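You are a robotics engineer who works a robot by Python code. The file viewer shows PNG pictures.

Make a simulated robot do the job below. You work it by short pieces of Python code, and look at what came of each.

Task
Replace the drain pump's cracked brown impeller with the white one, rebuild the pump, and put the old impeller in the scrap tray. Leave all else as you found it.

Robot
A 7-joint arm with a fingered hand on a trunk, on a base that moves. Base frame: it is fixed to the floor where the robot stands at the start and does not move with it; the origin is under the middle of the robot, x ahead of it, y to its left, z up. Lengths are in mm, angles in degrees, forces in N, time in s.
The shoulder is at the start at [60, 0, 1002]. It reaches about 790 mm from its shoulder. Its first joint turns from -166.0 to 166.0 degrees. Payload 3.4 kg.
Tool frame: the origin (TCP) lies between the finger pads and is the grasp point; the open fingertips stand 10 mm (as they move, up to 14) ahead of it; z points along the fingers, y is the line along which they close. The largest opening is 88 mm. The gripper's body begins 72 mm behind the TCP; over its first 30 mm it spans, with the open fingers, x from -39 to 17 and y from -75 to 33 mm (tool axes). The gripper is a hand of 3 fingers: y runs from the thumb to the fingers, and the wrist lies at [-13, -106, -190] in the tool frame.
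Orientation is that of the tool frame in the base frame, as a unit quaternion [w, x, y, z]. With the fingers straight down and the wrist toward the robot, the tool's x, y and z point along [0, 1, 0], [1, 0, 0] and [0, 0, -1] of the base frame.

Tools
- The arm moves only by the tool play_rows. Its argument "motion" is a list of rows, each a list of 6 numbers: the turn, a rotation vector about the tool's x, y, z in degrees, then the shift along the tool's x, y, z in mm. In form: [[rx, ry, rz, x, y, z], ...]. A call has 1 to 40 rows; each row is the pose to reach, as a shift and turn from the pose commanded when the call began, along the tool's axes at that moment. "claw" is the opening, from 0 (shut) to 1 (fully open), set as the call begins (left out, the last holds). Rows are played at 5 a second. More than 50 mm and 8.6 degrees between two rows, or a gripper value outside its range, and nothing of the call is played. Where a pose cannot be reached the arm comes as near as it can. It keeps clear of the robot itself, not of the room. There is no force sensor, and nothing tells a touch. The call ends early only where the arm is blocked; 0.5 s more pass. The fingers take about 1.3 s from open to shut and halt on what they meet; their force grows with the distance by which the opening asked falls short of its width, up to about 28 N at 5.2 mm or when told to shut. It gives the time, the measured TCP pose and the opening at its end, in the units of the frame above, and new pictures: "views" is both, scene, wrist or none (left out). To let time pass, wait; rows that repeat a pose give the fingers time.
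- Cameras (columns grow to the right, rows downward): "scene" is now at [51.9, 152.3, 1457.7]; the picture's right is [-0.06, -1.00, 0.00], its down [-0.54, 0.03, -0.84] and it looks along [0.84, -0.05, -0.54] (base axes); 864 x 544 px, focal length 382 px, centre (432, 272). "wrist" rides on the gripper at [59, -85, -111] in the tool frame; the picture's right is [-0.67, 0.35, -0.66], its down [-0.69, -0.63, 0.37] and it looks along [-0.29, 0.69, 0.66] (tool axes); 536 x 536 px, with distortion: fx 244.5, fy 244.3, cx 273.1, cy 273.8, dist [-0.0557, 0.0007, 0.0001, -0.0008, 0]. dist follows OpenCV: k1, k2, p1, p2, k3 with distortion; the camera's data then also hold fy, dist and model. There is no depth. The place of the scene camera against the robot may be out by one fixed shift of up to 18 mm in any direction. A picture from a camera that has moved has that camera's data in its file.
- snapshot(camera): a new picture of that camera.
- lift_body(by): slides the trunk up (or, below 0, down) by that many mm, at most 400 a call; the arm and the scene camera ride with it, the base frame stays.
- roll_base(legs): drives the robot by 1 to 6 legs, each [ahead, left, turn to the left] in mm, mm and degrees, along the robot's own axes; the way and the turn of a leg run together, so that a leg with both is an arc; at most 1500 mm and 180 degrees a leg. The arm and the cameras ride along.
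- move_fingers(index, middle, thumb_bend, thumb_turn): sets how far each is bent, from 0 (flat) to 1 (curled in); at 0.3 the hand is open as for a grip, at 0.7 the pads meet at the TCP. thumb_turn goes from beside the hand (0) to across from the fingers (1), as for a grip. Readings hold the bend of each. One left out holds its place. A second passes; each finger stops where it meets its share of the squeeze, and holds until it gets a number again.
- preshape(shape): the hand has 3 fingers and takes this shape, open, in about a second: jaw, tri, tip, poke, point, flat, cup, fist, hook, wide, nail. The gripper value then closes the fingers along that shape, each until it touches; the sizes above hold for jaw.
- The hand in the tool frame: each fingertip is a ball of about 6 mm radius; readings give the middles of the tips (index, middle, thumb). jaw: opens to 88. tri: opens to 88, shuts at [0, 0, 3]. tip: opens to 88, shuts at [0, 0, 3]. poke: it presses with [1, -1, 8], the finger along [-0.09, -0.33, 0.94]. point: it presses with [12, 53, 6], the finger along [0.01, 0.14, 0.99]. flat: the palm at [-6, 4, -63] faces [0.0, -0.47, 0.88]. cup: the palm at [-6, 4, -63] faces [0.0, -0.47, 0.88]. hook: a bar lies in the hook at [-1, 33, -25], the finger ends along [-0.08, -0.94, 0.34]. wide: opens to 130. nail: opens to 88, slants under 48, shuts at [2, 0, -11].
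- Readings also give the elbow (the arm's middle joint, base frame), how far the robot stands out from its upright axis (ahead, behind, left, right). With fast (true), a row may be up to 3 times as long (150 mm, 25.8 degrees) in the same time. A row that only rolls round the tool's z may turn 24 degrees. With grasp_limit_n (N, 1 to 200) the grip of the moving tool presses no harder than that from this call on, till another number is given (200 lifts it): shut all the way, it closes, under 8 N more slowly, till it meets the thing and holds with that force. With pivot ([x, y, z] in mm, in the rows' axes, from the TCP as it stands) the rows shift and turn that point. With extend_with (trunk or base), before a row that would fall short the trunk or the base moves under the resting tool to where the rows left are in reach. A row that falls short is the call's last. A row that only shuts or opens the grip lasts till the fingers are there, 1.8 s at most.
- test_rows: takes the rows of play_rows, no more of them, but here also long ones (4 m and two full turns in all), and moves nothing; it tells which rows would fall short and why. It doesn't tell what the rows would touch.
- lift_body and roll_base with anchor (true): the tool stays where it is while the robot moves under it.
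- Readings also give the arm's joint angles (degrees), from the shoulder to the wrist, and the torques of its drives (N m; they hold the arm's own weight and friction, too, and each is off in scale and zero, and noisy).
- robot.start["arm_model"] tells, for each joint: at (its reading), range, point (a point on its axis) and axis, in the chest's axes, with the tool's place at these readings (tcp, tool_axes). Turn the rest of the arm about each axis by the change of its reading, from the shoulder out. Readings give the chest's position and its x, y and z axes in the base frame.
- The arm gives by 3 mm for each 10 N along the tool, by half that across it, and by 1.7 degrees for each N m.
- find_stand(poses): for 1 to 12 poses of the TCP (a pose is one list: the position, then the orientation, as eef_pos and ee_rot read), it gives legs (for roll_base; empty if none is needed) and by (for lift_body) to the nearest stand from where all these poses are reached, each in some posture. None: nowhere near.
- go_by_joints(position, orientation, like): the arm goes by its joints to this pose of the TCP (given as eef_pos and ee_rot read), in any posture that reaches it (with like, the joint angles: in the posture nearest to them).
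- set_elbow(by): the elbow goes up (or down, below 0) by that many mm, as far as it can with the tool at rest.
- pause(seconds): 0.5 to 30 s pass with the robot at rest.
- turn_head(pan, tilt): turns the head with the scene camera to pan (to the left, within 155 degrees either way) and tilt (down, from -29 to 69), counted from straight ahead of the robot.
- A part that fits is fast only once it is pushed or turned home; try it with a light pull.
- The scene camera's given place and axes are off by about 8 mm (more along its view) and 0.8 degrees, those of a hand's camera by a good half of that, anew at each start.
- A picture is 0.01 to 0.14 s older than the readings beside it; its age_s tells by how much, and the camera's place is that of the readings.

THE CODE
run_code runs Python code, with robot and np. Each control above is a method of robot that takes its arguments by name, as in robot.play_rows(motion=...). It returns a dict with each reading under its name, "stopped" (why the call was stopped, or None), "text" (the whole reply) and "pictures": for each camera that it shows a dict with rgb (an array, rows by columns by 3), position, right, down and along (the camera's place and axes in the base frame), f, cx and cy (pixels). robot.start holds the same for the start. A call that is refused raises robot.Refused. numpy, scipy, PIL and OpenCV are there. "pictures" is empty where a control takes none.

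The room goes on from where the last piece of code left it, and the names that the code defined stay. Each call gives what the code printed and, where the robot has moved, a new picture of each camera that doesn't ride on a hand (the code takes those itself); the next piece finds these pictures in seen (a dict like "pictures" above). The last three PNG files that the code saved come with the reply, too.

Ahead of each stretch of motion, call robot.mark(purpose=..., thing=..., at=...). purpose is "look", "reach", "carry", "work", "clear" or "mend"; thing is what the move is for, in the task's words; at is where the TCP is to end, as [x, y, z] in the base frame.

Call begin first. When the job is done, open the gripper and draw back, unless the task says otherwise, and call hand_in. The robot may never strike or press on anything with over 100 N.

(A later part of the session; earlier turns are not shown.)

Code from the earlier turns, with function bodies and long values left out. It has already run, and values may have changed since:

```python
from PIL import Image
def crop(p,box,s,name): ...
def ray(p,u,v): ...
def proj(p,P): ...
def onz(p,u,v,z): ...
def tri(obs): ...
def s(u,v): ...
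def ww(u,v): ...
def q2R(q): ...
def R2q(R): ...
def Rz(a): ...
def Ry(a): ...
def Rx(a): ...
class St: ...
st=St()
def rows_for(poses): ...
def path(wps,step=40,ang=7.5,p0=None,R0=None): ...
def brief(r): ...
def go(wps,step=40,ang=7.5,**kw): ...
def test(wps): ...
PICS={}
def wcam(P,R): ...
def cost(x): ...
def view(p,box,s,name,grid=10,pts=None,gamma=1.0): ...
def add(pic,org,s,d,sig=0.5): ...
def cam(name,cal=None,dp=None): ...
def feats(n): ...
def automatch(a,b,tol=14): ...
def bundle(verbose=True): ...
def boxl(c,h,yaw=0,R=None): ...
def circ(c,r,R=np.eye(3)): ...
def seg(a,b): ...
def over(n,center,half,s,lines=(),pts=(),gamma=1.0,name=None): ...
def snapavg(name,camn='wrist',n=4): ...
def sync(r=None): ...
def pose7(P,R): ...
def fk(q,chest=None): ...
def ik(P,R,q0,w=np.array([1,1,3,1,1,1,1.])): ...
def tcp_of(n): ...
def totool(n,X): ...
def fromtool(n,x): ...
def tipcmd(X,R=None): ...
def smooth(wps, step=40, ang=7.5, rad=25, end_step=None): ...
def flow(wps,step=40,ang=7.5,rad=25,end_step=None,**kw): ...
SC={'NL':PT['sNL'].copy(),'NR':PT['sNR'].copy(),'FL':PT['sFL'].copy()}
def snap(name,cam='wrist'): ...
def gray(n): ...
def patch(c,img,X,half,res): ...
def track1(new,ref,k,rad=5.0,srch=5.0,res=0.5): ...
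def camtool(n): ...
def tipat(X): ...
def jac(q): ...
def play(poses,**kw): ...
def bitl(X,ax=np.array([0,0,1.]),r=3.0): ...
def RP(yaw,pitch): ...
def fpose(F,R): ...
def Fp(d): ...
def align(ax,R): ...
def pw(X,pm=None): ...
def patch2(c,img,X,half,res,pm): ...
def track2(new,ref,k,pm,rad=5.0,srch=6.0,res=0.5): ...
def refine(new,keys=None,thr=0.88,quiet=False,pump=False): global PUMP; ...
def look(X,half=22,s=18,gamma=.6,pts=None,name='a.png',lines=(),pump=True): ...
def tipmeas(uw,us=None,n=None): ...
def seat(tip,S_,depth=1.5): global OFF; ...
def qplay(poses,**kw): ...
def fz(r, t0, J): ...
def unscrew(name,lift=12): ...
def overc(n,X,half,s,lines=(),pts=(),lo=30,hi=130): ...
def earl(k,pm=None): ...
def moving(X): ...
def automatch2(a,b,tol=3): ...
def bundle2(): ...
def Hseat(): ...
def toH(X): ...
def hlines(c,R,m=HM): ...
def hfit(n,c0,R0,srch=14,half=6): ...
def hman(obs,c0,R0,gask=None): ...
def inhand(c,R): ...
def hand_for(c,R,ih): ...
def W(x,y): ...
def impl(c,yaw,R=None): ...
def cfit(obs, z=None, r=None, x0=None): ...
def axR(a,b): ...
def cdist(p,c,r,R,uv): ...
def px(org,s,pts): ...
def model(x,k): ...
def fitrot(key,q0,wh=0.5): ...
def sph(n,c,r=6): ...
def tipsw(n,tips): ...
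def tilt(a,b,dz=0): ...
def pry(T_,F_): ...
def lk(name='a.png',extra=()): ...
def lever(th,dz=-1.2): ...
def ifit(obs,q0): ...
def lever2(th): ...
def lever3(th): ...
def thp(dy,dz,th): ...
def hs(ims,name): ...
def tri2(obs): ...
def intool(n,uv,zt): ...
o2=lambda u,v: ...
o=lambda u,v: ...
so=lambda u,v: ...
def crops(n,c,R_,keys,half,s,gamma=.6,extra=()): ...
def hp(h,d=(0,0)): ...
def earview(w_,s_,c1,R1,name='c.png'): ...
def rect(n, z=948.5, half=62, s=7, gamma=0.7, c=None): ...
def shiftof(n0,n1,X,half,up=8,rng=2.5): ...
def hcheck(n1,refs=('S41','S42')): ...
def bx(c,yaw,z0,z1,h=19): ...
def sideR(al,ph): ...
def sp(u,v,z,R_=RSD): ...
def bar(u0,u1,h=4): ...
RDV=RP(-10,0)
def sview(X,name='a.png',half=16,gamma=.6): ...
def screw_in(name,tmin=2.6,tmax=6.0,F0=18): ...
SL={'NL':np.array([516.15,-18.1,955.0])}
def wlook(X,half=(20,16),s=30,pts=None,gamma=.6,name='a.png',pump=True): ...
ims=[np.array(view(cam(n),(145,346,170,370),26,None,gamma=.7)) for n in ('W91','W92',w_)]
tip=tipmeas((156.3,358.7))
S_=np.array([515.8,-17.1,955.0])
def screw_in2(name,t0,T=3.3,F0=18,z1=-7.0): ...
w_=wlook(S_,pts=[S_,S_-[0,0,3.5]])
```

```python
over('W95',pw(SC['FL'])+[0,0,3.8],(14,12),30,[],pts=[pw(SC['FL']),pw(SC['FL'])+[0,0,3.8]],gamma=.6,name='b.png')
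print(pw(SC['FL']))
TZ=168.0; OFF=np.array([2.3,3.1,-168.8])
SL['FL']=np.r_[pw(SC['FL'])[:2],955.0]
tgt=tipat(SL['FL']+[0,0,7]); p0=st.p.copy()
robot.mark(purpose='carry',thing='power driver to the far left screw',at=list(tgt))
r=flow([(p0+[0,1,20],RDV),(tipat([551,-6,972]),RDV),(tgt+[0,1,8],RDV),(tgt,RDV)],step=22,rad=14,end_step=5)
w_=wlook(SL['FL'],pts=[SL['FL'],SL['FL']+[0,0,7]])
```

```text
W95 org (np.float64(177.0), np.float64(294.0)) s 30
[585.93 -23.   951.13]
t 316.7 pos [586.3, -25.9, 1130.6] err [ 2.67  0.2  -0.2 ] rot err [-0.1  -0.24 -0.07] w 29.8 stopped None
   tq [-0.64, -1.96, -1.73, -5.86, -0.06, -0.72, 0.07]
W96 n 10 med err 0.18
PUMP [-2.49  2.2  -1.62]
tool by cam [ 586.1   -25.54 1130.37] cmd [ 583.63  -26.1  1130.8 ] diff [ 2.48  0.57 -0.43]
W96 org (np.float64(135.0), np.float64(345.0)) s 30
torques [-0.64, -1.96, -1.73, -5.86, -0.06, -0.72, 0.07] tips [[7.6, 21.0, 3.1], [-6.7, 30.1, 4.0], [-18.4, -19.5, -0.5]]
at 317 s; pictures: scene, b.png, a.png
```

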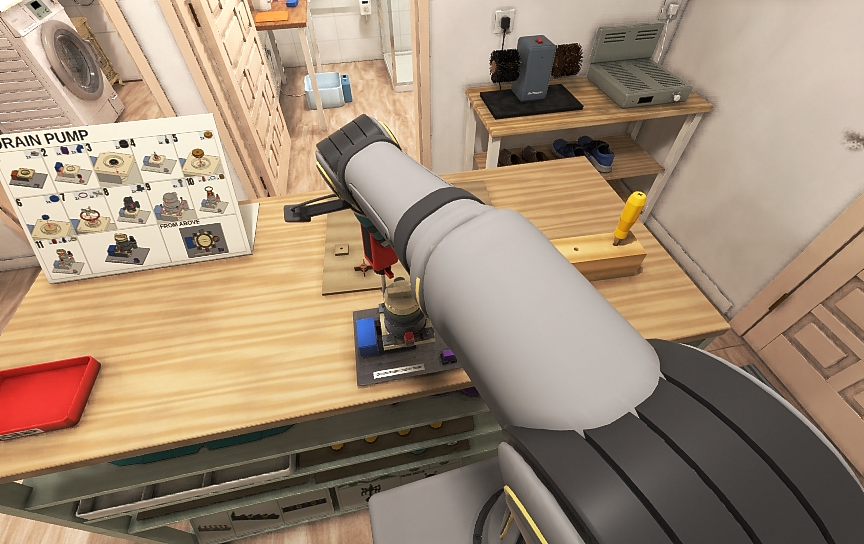

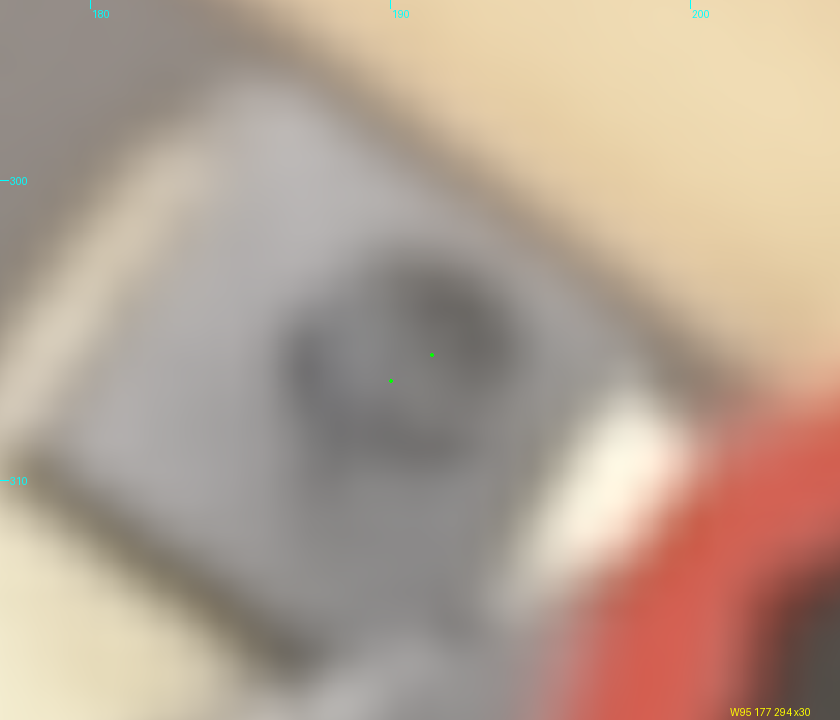

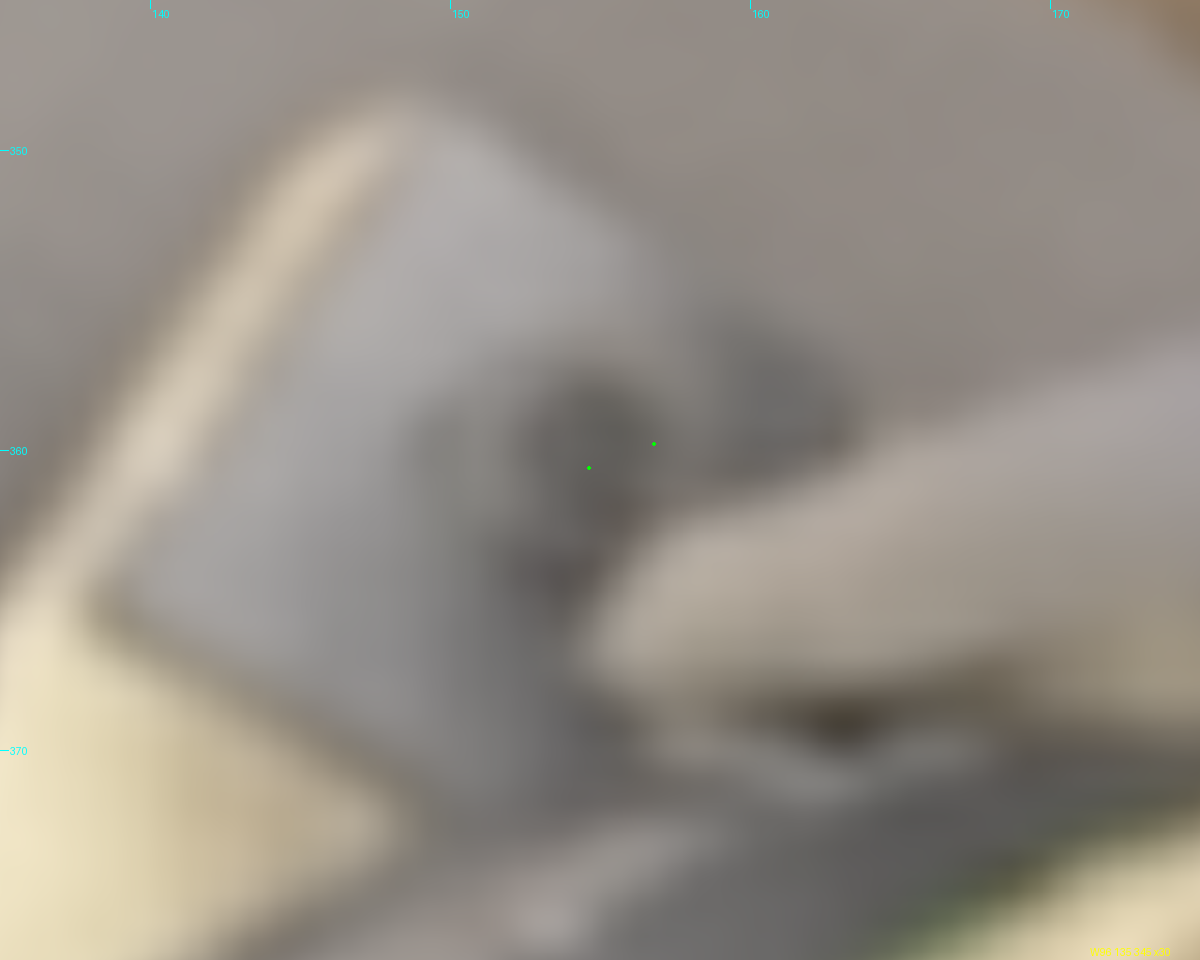

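```python
print(st.last['text'])
ims=[np.array(view(cam(n),(140,230,380,420),4.1,None,grid=20,gamma=.7)) for n in ('W95','W96')]
hs(ims,'b.png')
snapavg('S96','scene'); refine('S96',quiet=True)
view(cam('S96'),(340,200,430,330),9,'a.png',grid=20,gamma=.7)
```

```text
clock: 316.7
eef_pos: [586.3, -25.9, 1130.6]
ee_rot: [0.002, 0.766, 0.642, 0.001]
width: 29.8
shape: jaw
bend: [0.56, 0.48, 0.6, 1.0]
fingertips: [[7.6, 21.0, 3.1], [-6.7, 30.1, 4.0], [-18.4, -19.5, -0.5]]
joint angles: [43.6, -12.1, 57.5, 110.4, -8.0, 42.5, 30.9]
joint torques: [-0.64, -1.96, -1.73, -5.86, -0.06, -0.72, 0.07]
elbow: [176.4, -86.2, 1358.4]
joints allow a turn about the tool's z of: [110.0, -150.0]
trunk travel left (down, up): [-575.0, 15.0]
robot x, y, heading: [120.0, -131.9, -0.1]
stands out: [518.0, 248.0, 248.0, 248.0]
chest position: [122.6, -131.2, 1101.9]
chest axes: [[1.0, 0.0, 0.0003], [0.0, 1.0, -0.0008], [-0.0003, 0.0008, 1.0]]
head pan, tilt: [-16.0, 50.1]
S96 n 11 med err 0.16
at 317 s; pictures: b.png, a.png
```

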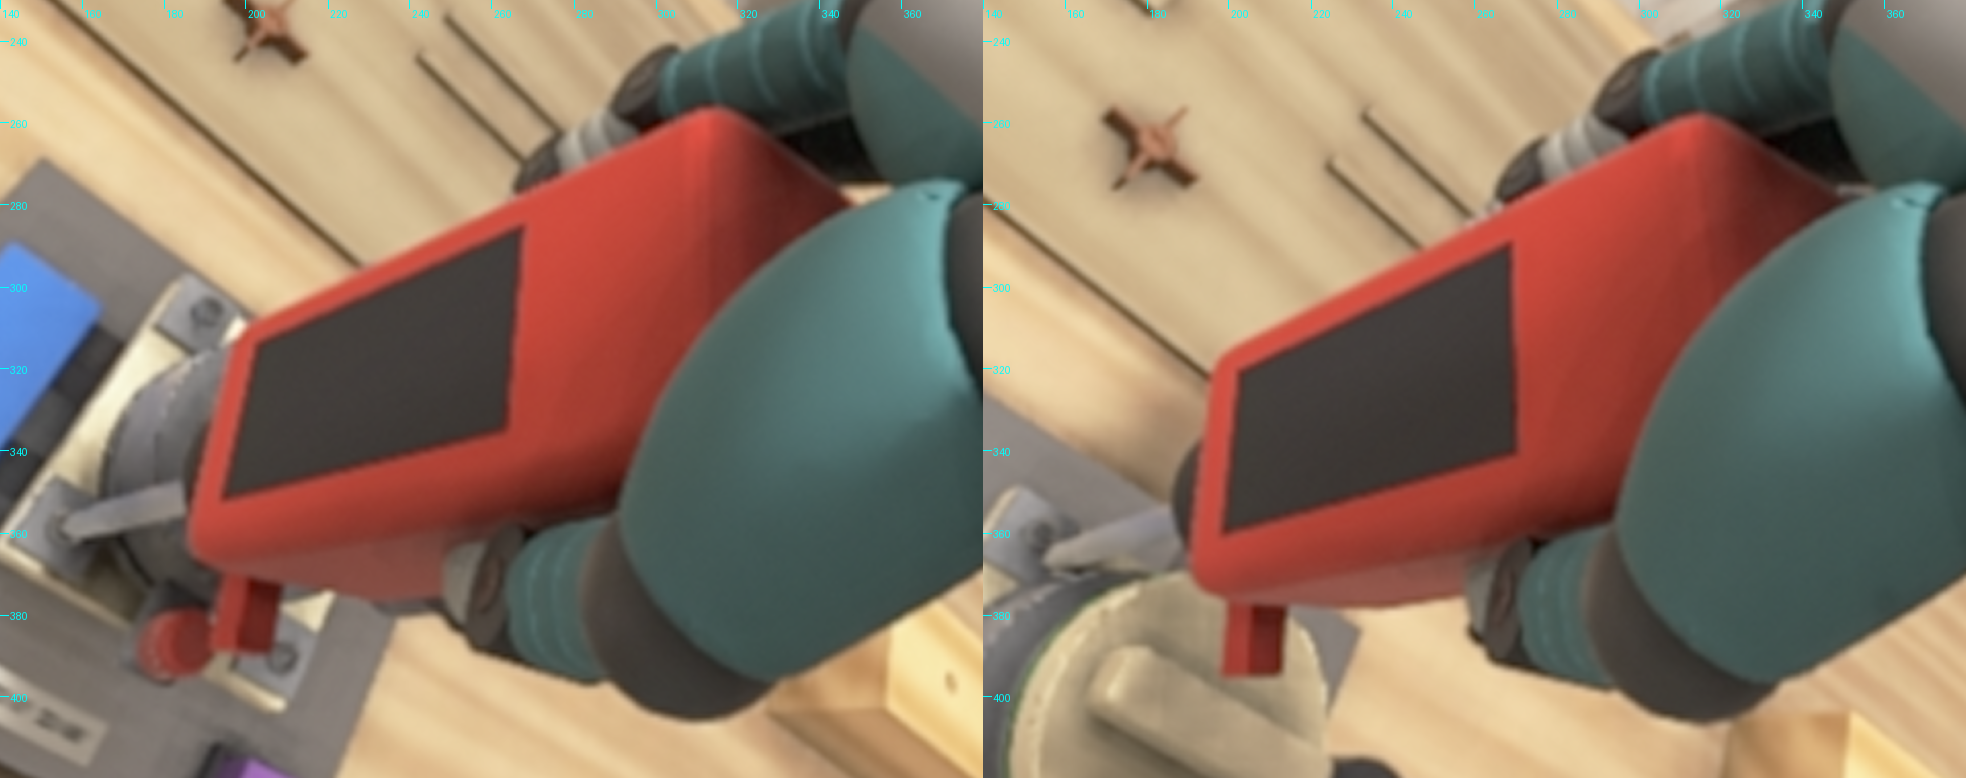

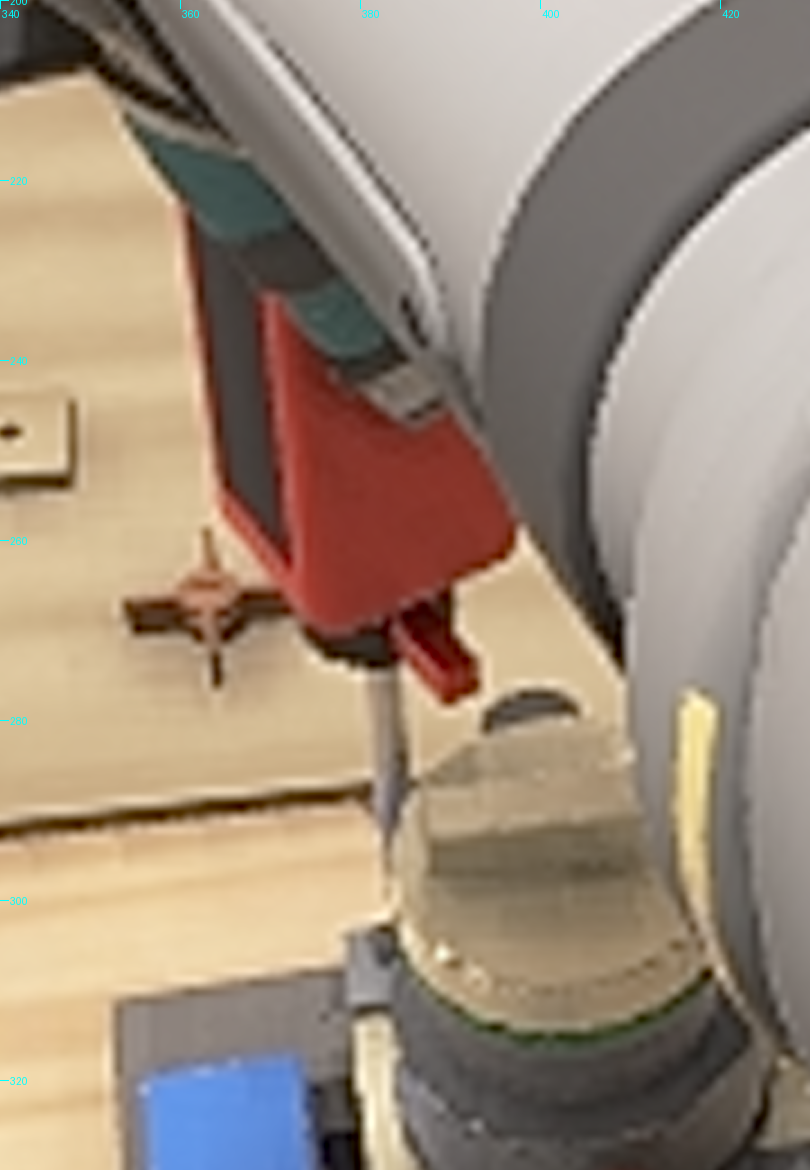

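```python
robot.mark(purpose='mend',thing='power driver: ease the grip so that it squares in the fingers',at=list(st.p))
r=play([(st.p,RDV)]*5,grasp_limit_n=14)
print(r['fingertips'],r['width'],r['bend'])
w_=wlook(SL['FL'],pts=[SL['FL'],SL['FL']+[0,0,7]])
ims=[np.array(view(cam(n),(140,230,380,420),4.1,None,grid=20,gamma=.7)) for n in ('W96',w_)]
hs(ims,'b.png')
```

```text
t 317.9 pos [586.0, -25.8, 1130.5] err [ 2.37  0.3  -0.3 ] rot err [-0.1  -0.24 -0.07] w 34.6 stopped None
   tq [-0.03, -1.74, -1.65, -6.12, -0.18, -0.67, 0.1]
[[6.6, 22.8, 2.7], [-7.8, 29.0, 3.6], [-14.9, -21.1, 0.1]] 34.6 [0.55, 0.48, 0.58, 1.0]
W97 n 10 med err 0.16
PUMP [-2.25  2.24 -1.59]
tool by cam [ 585.75  -25.48 1130.06] cmd [ 583.63  -26.1  1130.8 ] diff [ 2.12  0.62 -0.74]
W97 org (np.float64(135.0), np.float64(344.0)) s 30
torques [-0.03, -1.74, -1.65, -6.12, -0.18, -0.67, 0.1] tips [[6.6, 22.8, 2.7], [-7.8, 29.0, 3.6], [-14.9, -21.1, 0.1]]
at 318 s; pictures: scene, a.png, b.png
```

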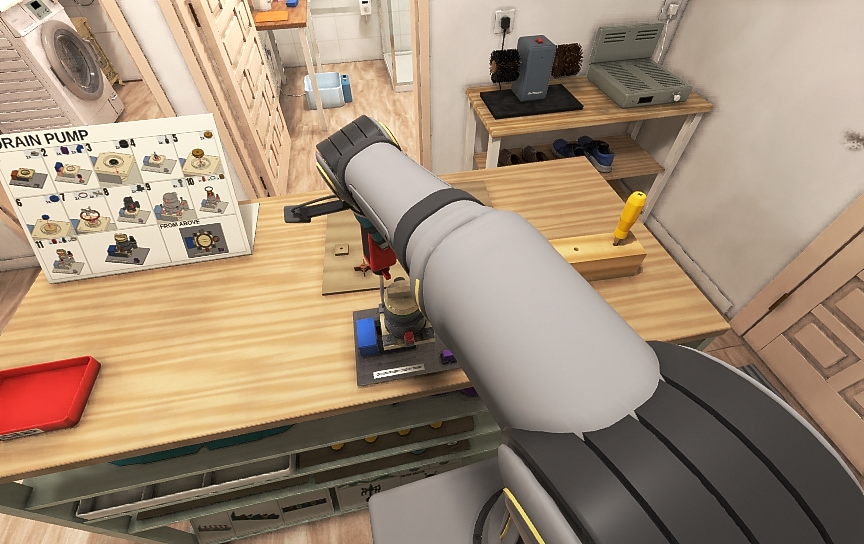

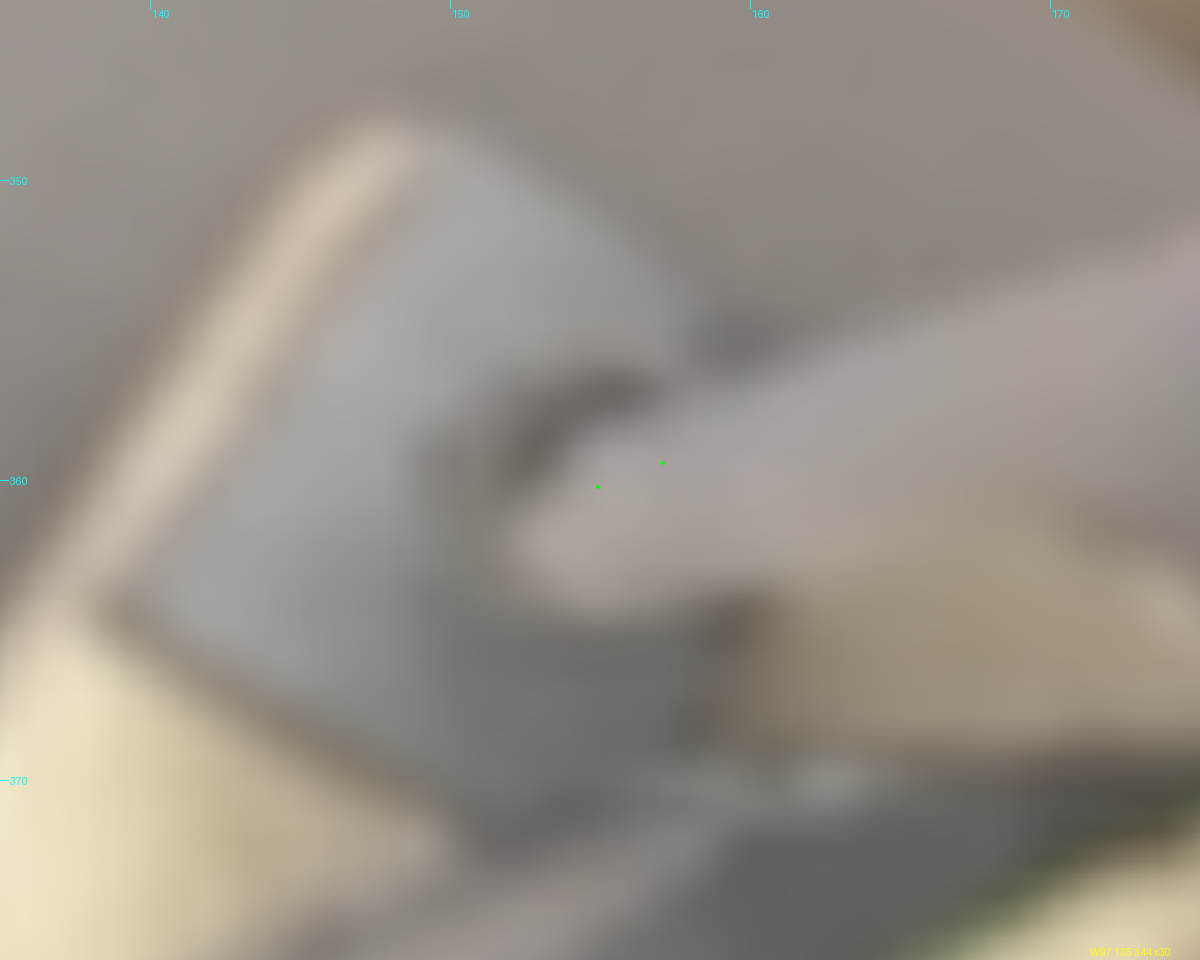

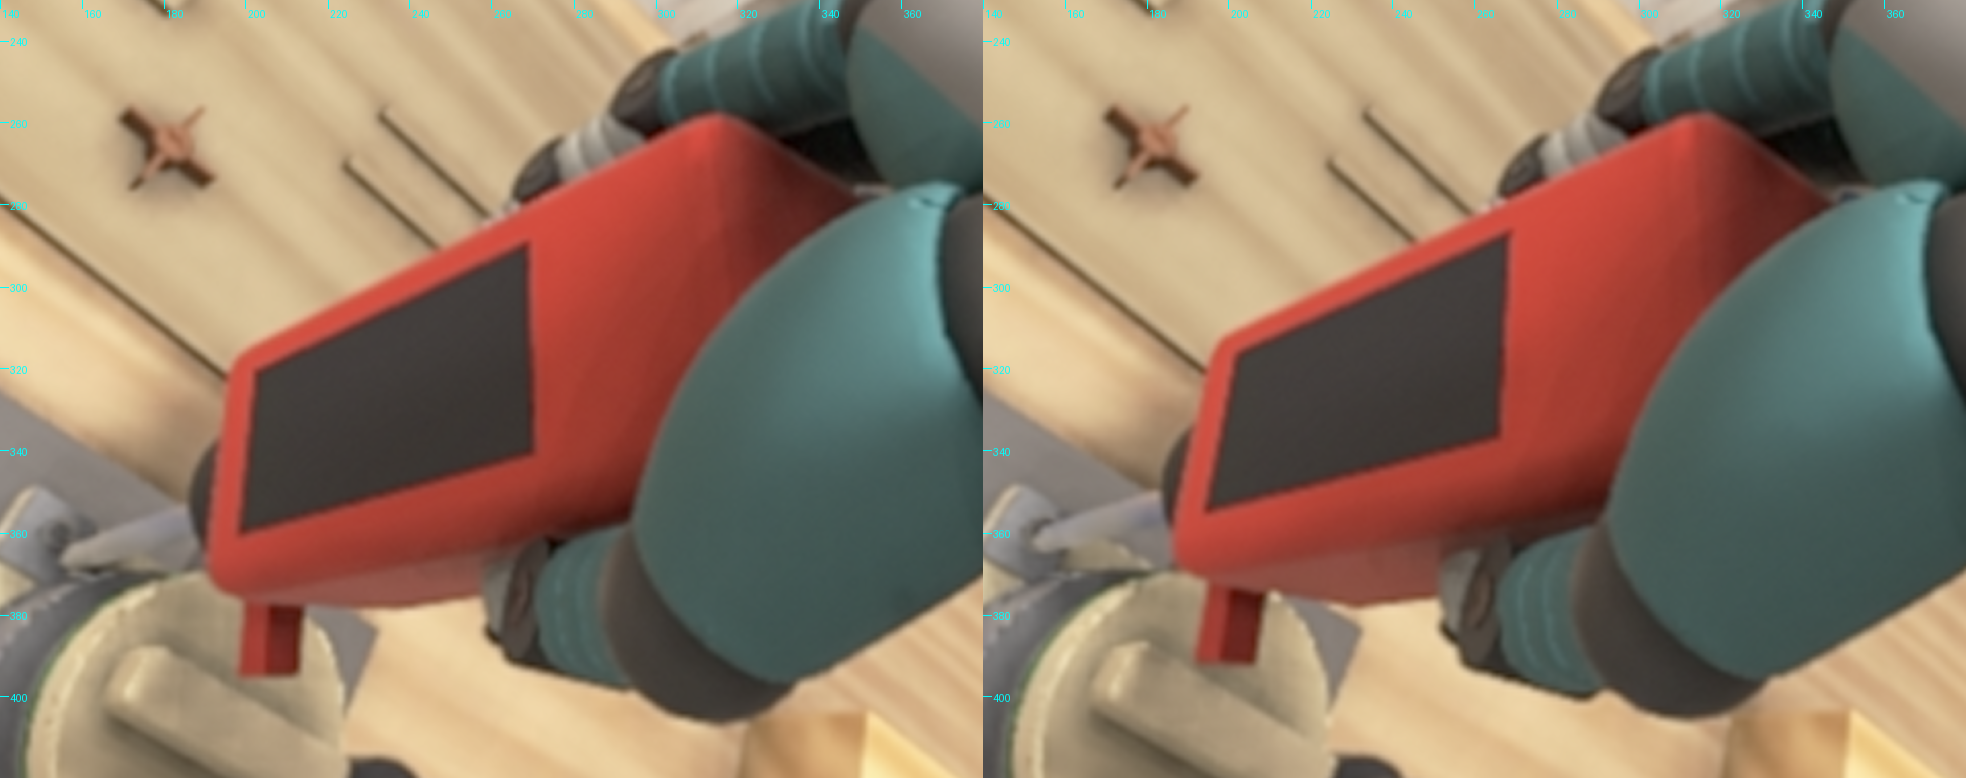

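```python
print(onz(cam('W96'),154.7,360.0,955), onz(cam('W95'),191.0,305.6,955), pw(SC['FL']))
SL['FL']=np.r_[(onz(cam('W96'),154.7,360.0,955)[:2]*2+onz(cam('W95'),191.0,305.6,955)[:2])/3,955]
tip=tipmeas((153.5,361.7)); OFF=tip-st.p; print(OFF, SL['FL']-tip)
robot.mark(purpose='carry',thing='power driver bit into the far left screw',at=list(tipat(SL['FL']+[0,0,-1.5])))
d=SL['FL']-tip
r=play([(tipat(SL['FL']+[-d[0]*.4,-d[1]*.4,6]),RDV),(tipat(SL['FL']+[0,0,4.5]),RDV),(tipat(SL['FL']+[0,0,3.3]),RDV)])
w_=wlook(SL['FL'],pts=[SL['FL'],SL['FL']+[0,0,3]])
```

```text
[586.49 -22.76 955.  ] [585.87 -22.44 955.  ] [585.72 -22.56 951.13]
tip [582.33 -20.73 962.43]
[  -1.29    5.37 -168.37] [ 3.95 -1.92 -7.43]
t 318.8 pos [589.2, -27.7, 1126.9] err [1.62 0.33 0.23] rot err [-0.1  -0.24 -0.07] w 34.6 stopped None
   tq [0.39, -1.5, -1.3, -5.85, -0.24, -0.74, 0.13]
W98 n 9 med err 0.22
PUMP [-2.38  2.13 -1.58]
tool by cam [ 589.06  -27.89 1126.75] cmd [ 587.58  -28.03 1126.67] diff [1.48 0.13 0.08]
W98 org (np.float64(132.0), np.float64(345.0)) s 30
torques [0.39, -1.5, -1.3, -5.85, -0.24, -0.74, 0.13] tips [[6.6, 22.8, 2.7], [-7.8, 29.0, 3.6], [-13.3, -22.8, 0.3]]
at 319 s; pictures: scene, a.png
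```

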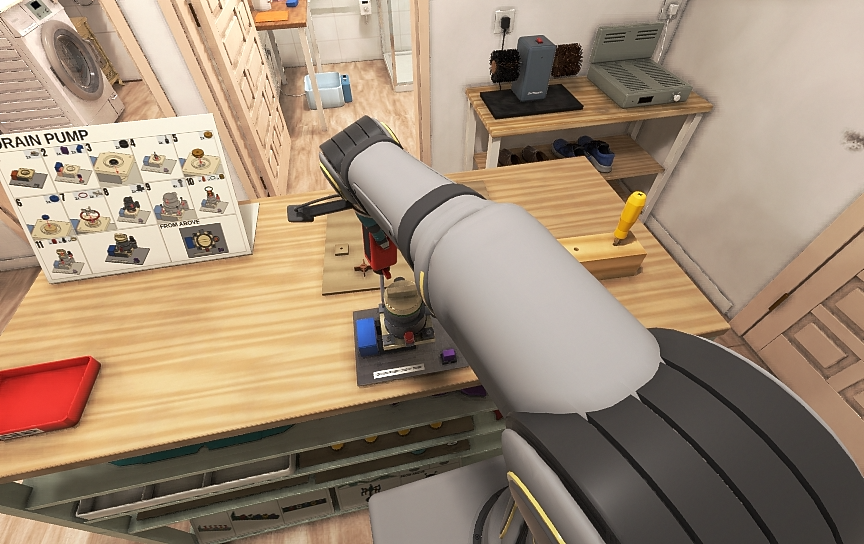

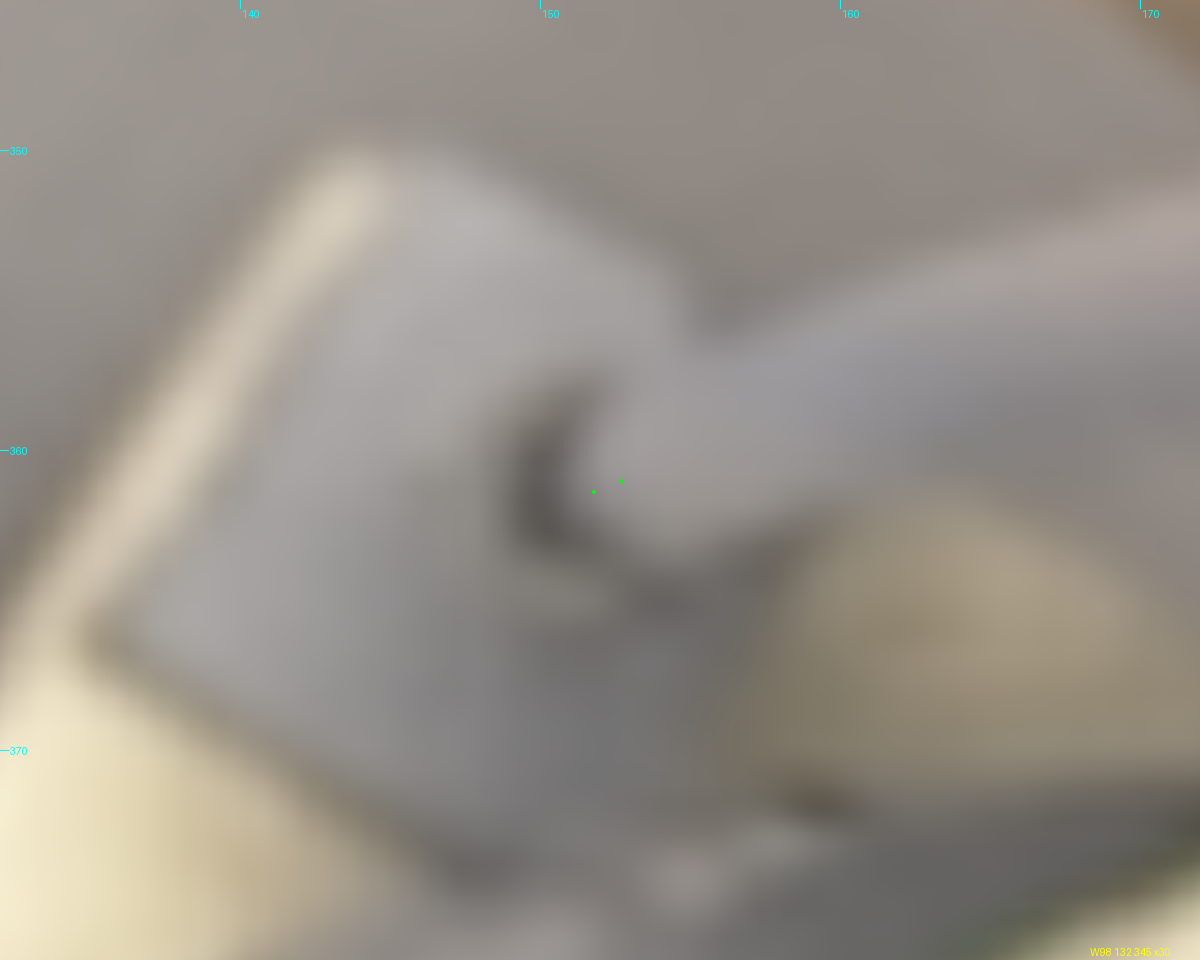

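```python
tip=tipmeas((152.2,361.0)); t0=st.last['joint torques']
r=seat(tip,SL['FL'],depth=1.8)
print('F',fz(r,np.array(t0),jac(r['joint angles'])))
w_=wlook(SL['FL'],pts=[SL['FL'],SL['FL']-[0,0,3.5]])
```

```text
tip [585.94 -22.   958.71]
corr [ 0.35 -0.65] h 3.7073817507064177
t 320.0 pos [590.1, -29.0, 1122.9] err [ 2.17 -0.32  1.74] rot err [-0.1  -0.24 -0.07] w 34.7 stopped None
   tq [0.3, -0.11, -0.67, -3.74, 0.01, -0.22, 0.15]
F 5.350966646249577
W99 n 11 med err 0.31
PUMP [-2.1   2.04 -1.51]
tool by cam [ 589.69  -28.66 1123.18] cmd [ 587.93  -28.68 1121.16] diff [1.76 0.02 2.02]
W99 org (np.float64(132.0), np.float64(345.0)) s 30
torques [0.3, -0.11, -0.67, -3.74, 0.01, -0.22, 0.15] tips [[6.6, 22.8, 2.7], [-7.8, 29.0, 3.6], [-13.3, -22.8, 0.3]]
at 320 s; pictures: scene, a.png
```

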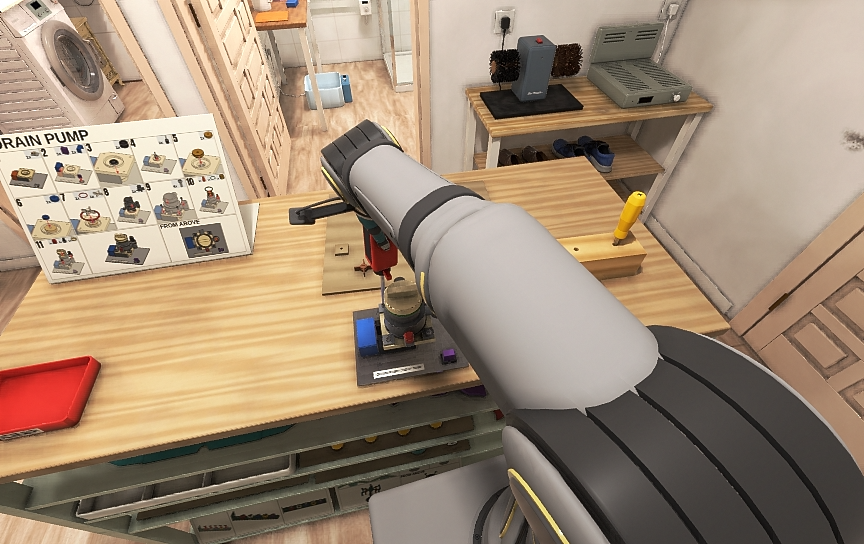

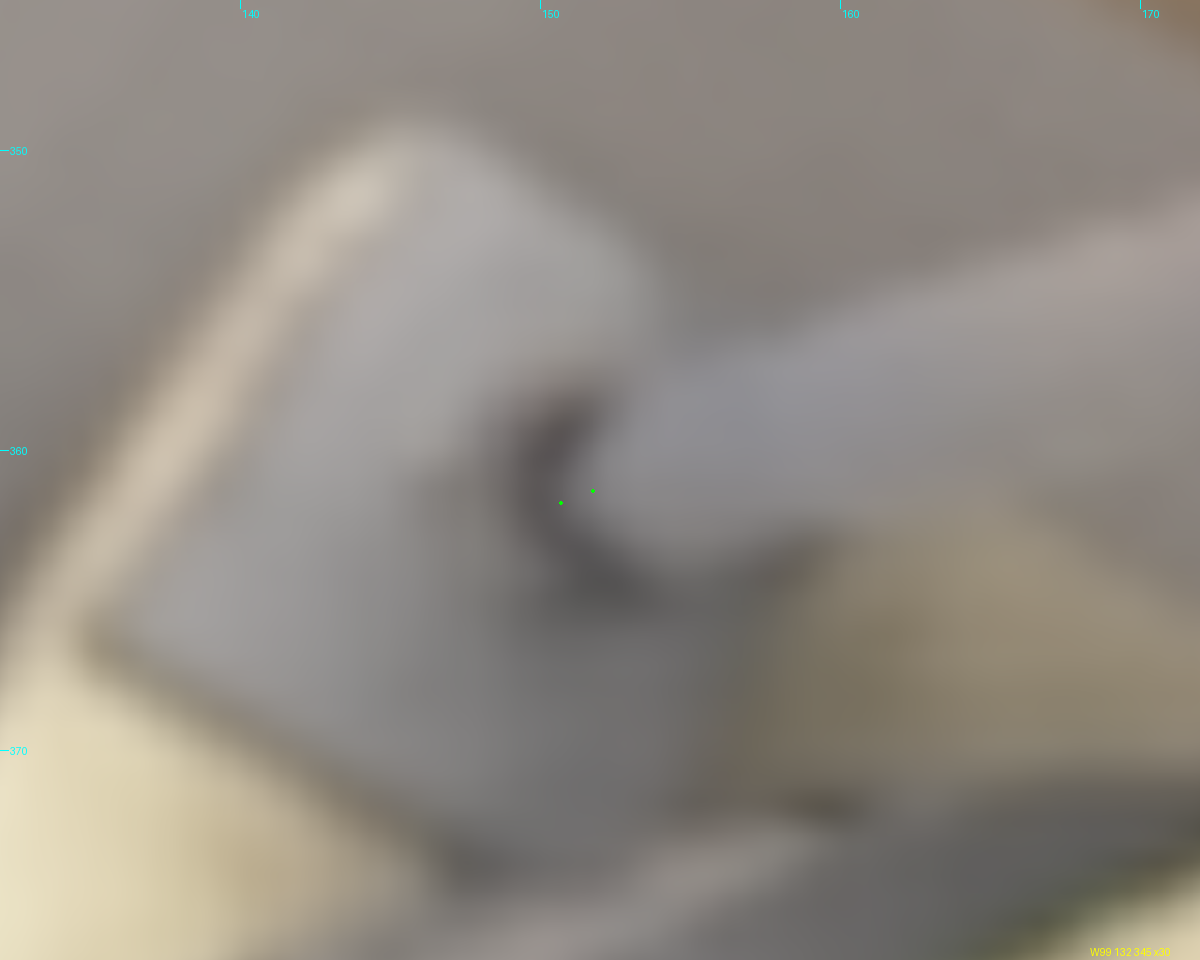

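```python
def screw_in2(name,t0,T=3.3,F0=18,z1=-7.0,grip=25):
    t0=np.array(t0); J=jac(st.last['joint angles']); Z0=st.p.copy(); R=st.R; th0=st.last['fingertips'][2][0]
    robot.mark(purpose='work',thing=name+': drive home',at=list(Z0-[0,0,4]))
    z=z1; r=qplay([(Z0+[0,0,a*z],R) for a in (.3,.72,1)],grasp_limit_n=grip); hist=[]; T0=r['clock']
    for i in range(10):
        F=fz(r,t0,J); hist.append(z+F/2.3)
        print(r['clock'],'cmd',round(z,1),'meas',r['eef_pos'],'F',round(F,1),'free z',round(hist[-1],1),'tq7',r['joint torques'][6],r['fingertips'],r['width'])
        if r['clock']-T0>T-0.4 or r['fingertips'][2][0]<-19.5 or (i>0 and F<6): break
        z+=np.clip((F-F0)/2.3-0.8,-2.0,3)
        r=qplay([(Z0+[0,0,z],R)]*3)
    zf=hist[-1]; qplay([(Z0+[0,0,a],R) for a in (zf-3,zf-0.8)],grasp_limit_n=13); return Z0,zf
Z0,zf=screw_in2('far left screw',[0.2,-1.6,-1.5,-5.95,-0.2,-0.72,0.11])
w_=wlook(SL['FL'],pts=[SL['FL'],SL['FL']-[0,0,3.5]])
ims=[np.array(view(cam(n),(140,230,380,420),4.1,None,grid=20,gamma=.7)) for n in ('W99',w_)]
hs(ims,'b.png')
```

```text
320.9 cmd -7.0 meas [591.8, -28.8, 1119.6] F 15.2 free z -0.4 tq7 0.03 [[6.6, 21.1, 2.1], [-5.8, 28.4, 4.0], [-20.6, -18.6, -1.8]] 31.7
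W100 n 9 med err 0.26
PUMP [-2.32  1.67 -1.52]
tool by cam [ 590.26  -29.13 1120.9 ] cmd [ 587.93  -28.68 1119.97] diff [ 2.33 -0.45  0.93]
W100 org (np.float64(132.0), np.float64(345.0)) s 30
torques [-0.18, -0.25, -0.67, -4.21, 0.22, -0.17, 0.1] tips [[7.3, 22.8, 4.0], [-6.8, 28.9, 3.5], [-15.1, -21.9, -0.4]]
at 324 s; pictures: scene, a.png, b.png
```

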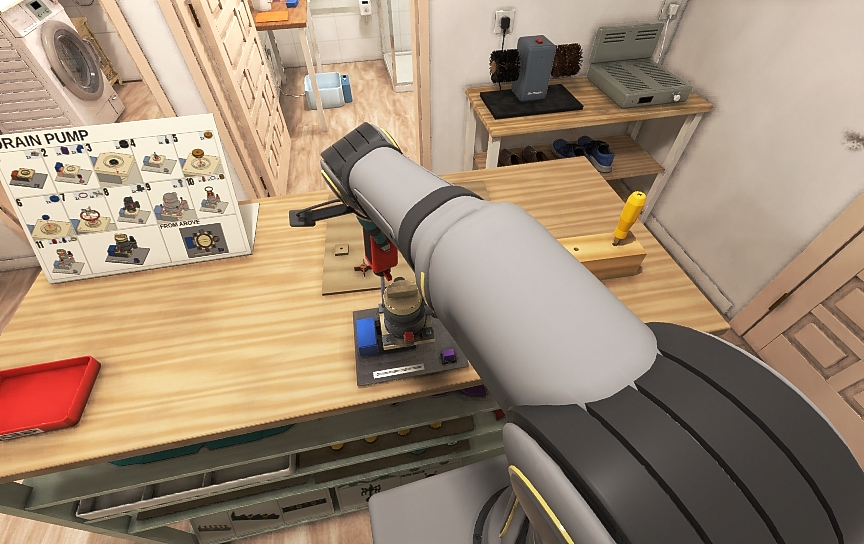

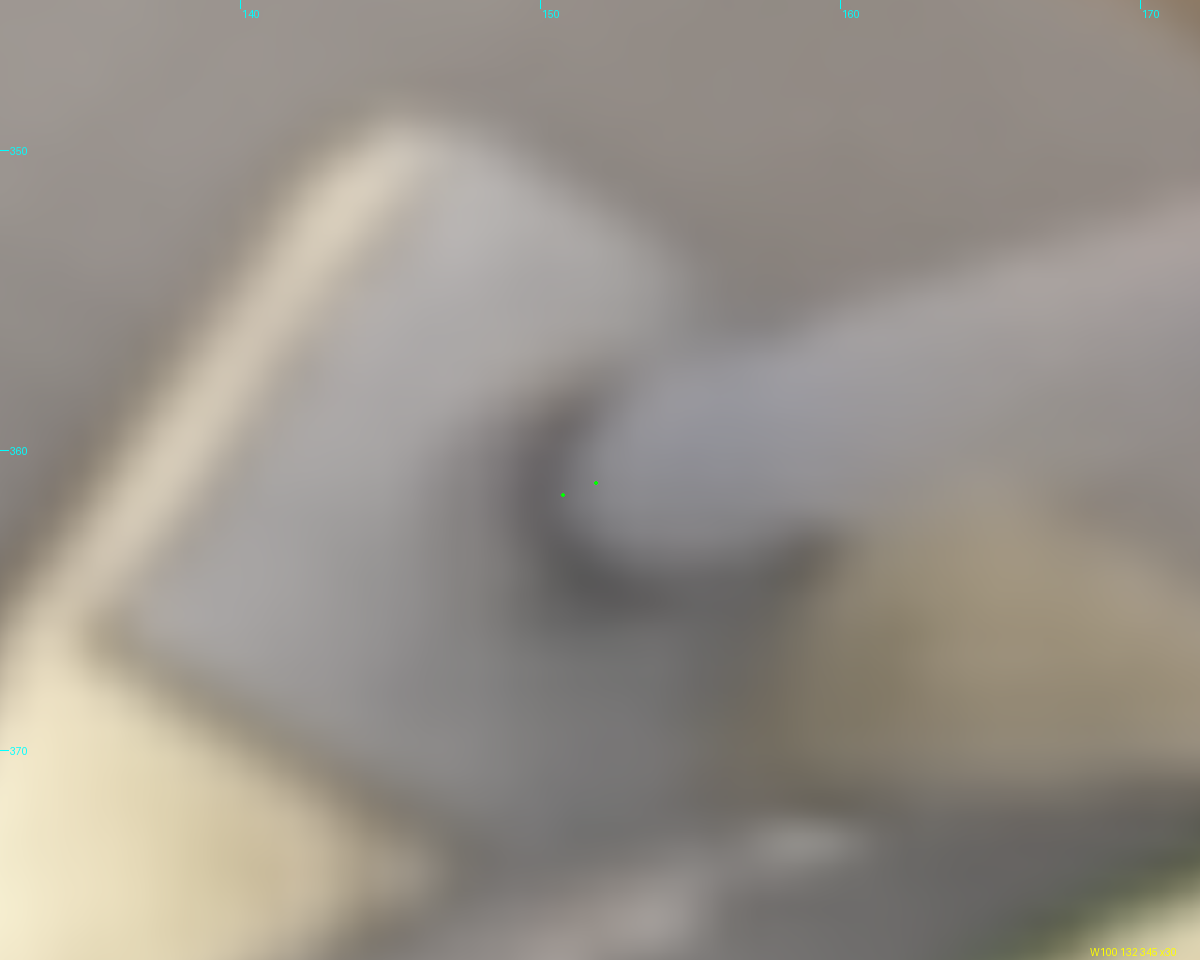

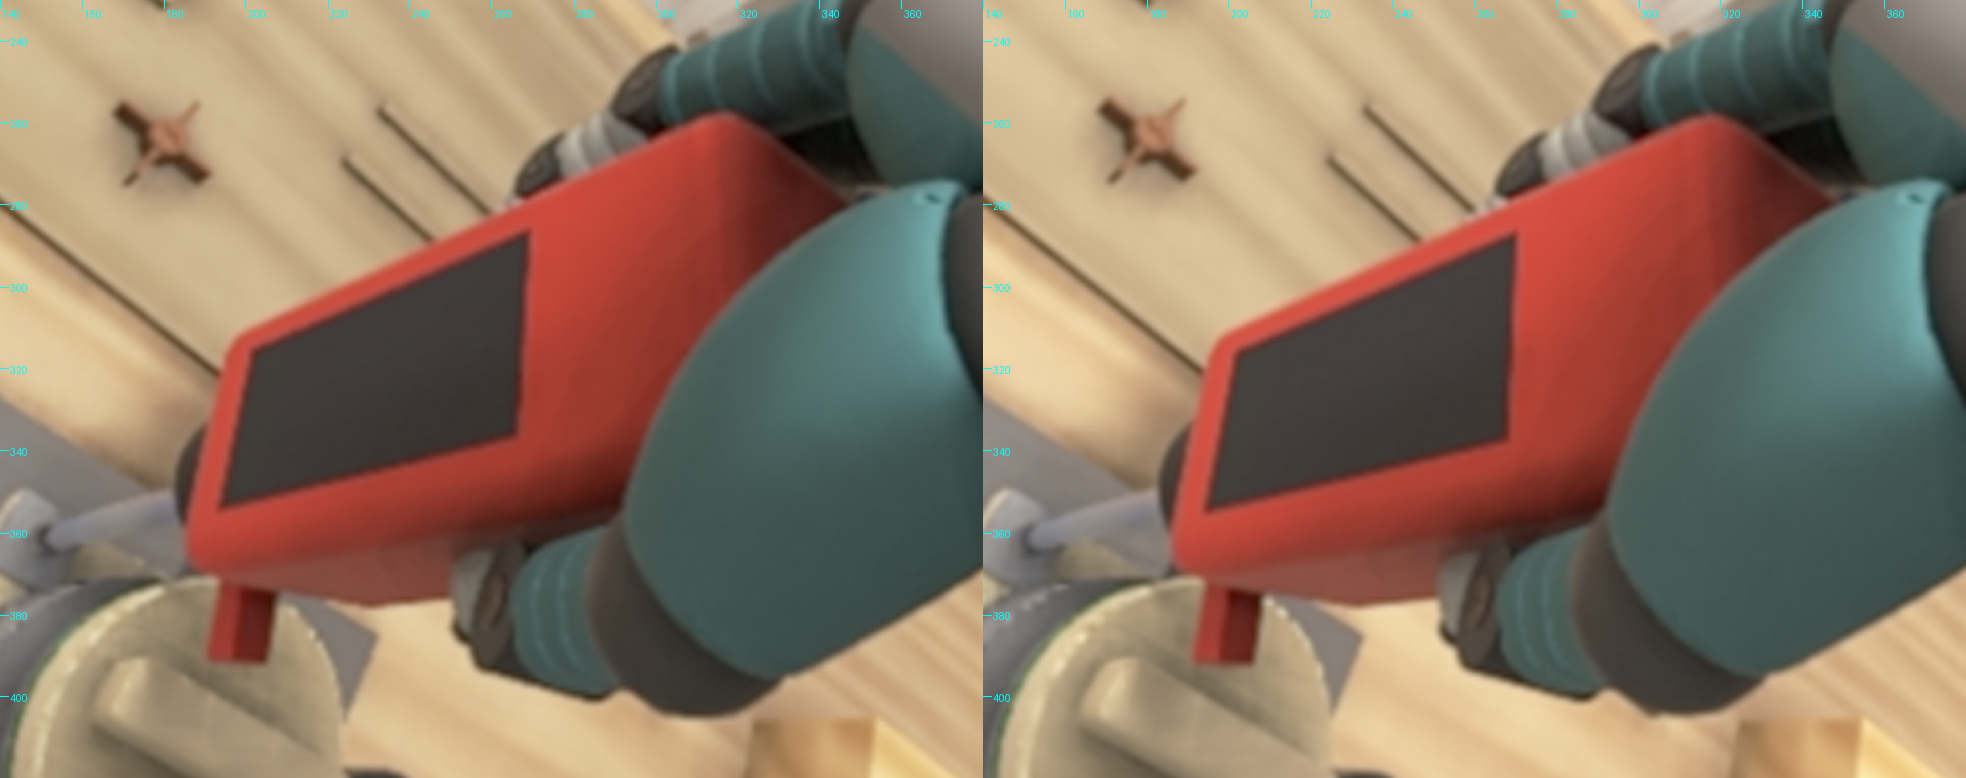

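```python
robot.mark(purpose='mend',thing='power driver: slacken the grip so that it squares in the fingers',at=list(st.p))
r=play([(st.p,RDV)]*4,grasp_limit_n=4)
print(r['fingertips'],r['width'],r['bend'])
w_=wlook(SL['FL'],pts=[SL['FL'],SL['FL']-[0,0,3.5]])
ims=[np.array(view(cam(n),(140,230,380,420),4.1,None,grid=20,gamma=.7)) for n in ('W100',w_)]
hs(ims,'b.png')
```

```text
t 326.0 pos [589.8, -27.1, 1120.1] err [1.87 1.58 0.13] rot err [-0.18 -0.15  0.02] w 38.7 stopped None
   tq [-0.23, -0.52, -1.1, -4.09, 0.02, -0.27, 0.11]
[[5.1, 25.3, 3.4], [-8.7, 27.9, 3.6], [-6.4, -24.2, 2.8]] 38.7 [0.52, 0.49, 0.53, 1.0]
W101 n 9 med err 0.16
PUMP [-2.38  1.7  -1.57]
tool by cam [ 589.33  -28.53 1120.5 ] cmd [ 587.93  -28.68 1119.97] diff [1.4  0.15 0.53]
W101 org (np.float64(133.0), np.float64(344.0)) s 30
torques [-0.23, -0.52, -1.1, -4.09, 0.02, -0.27, 0.11] tips [[5.1, 25.3, 3.4], [-8.7, 27.9, 3.6], [-6.4, -24.2, 2.8]]
at 328 s; pictures: scene, a.png, b.png
```

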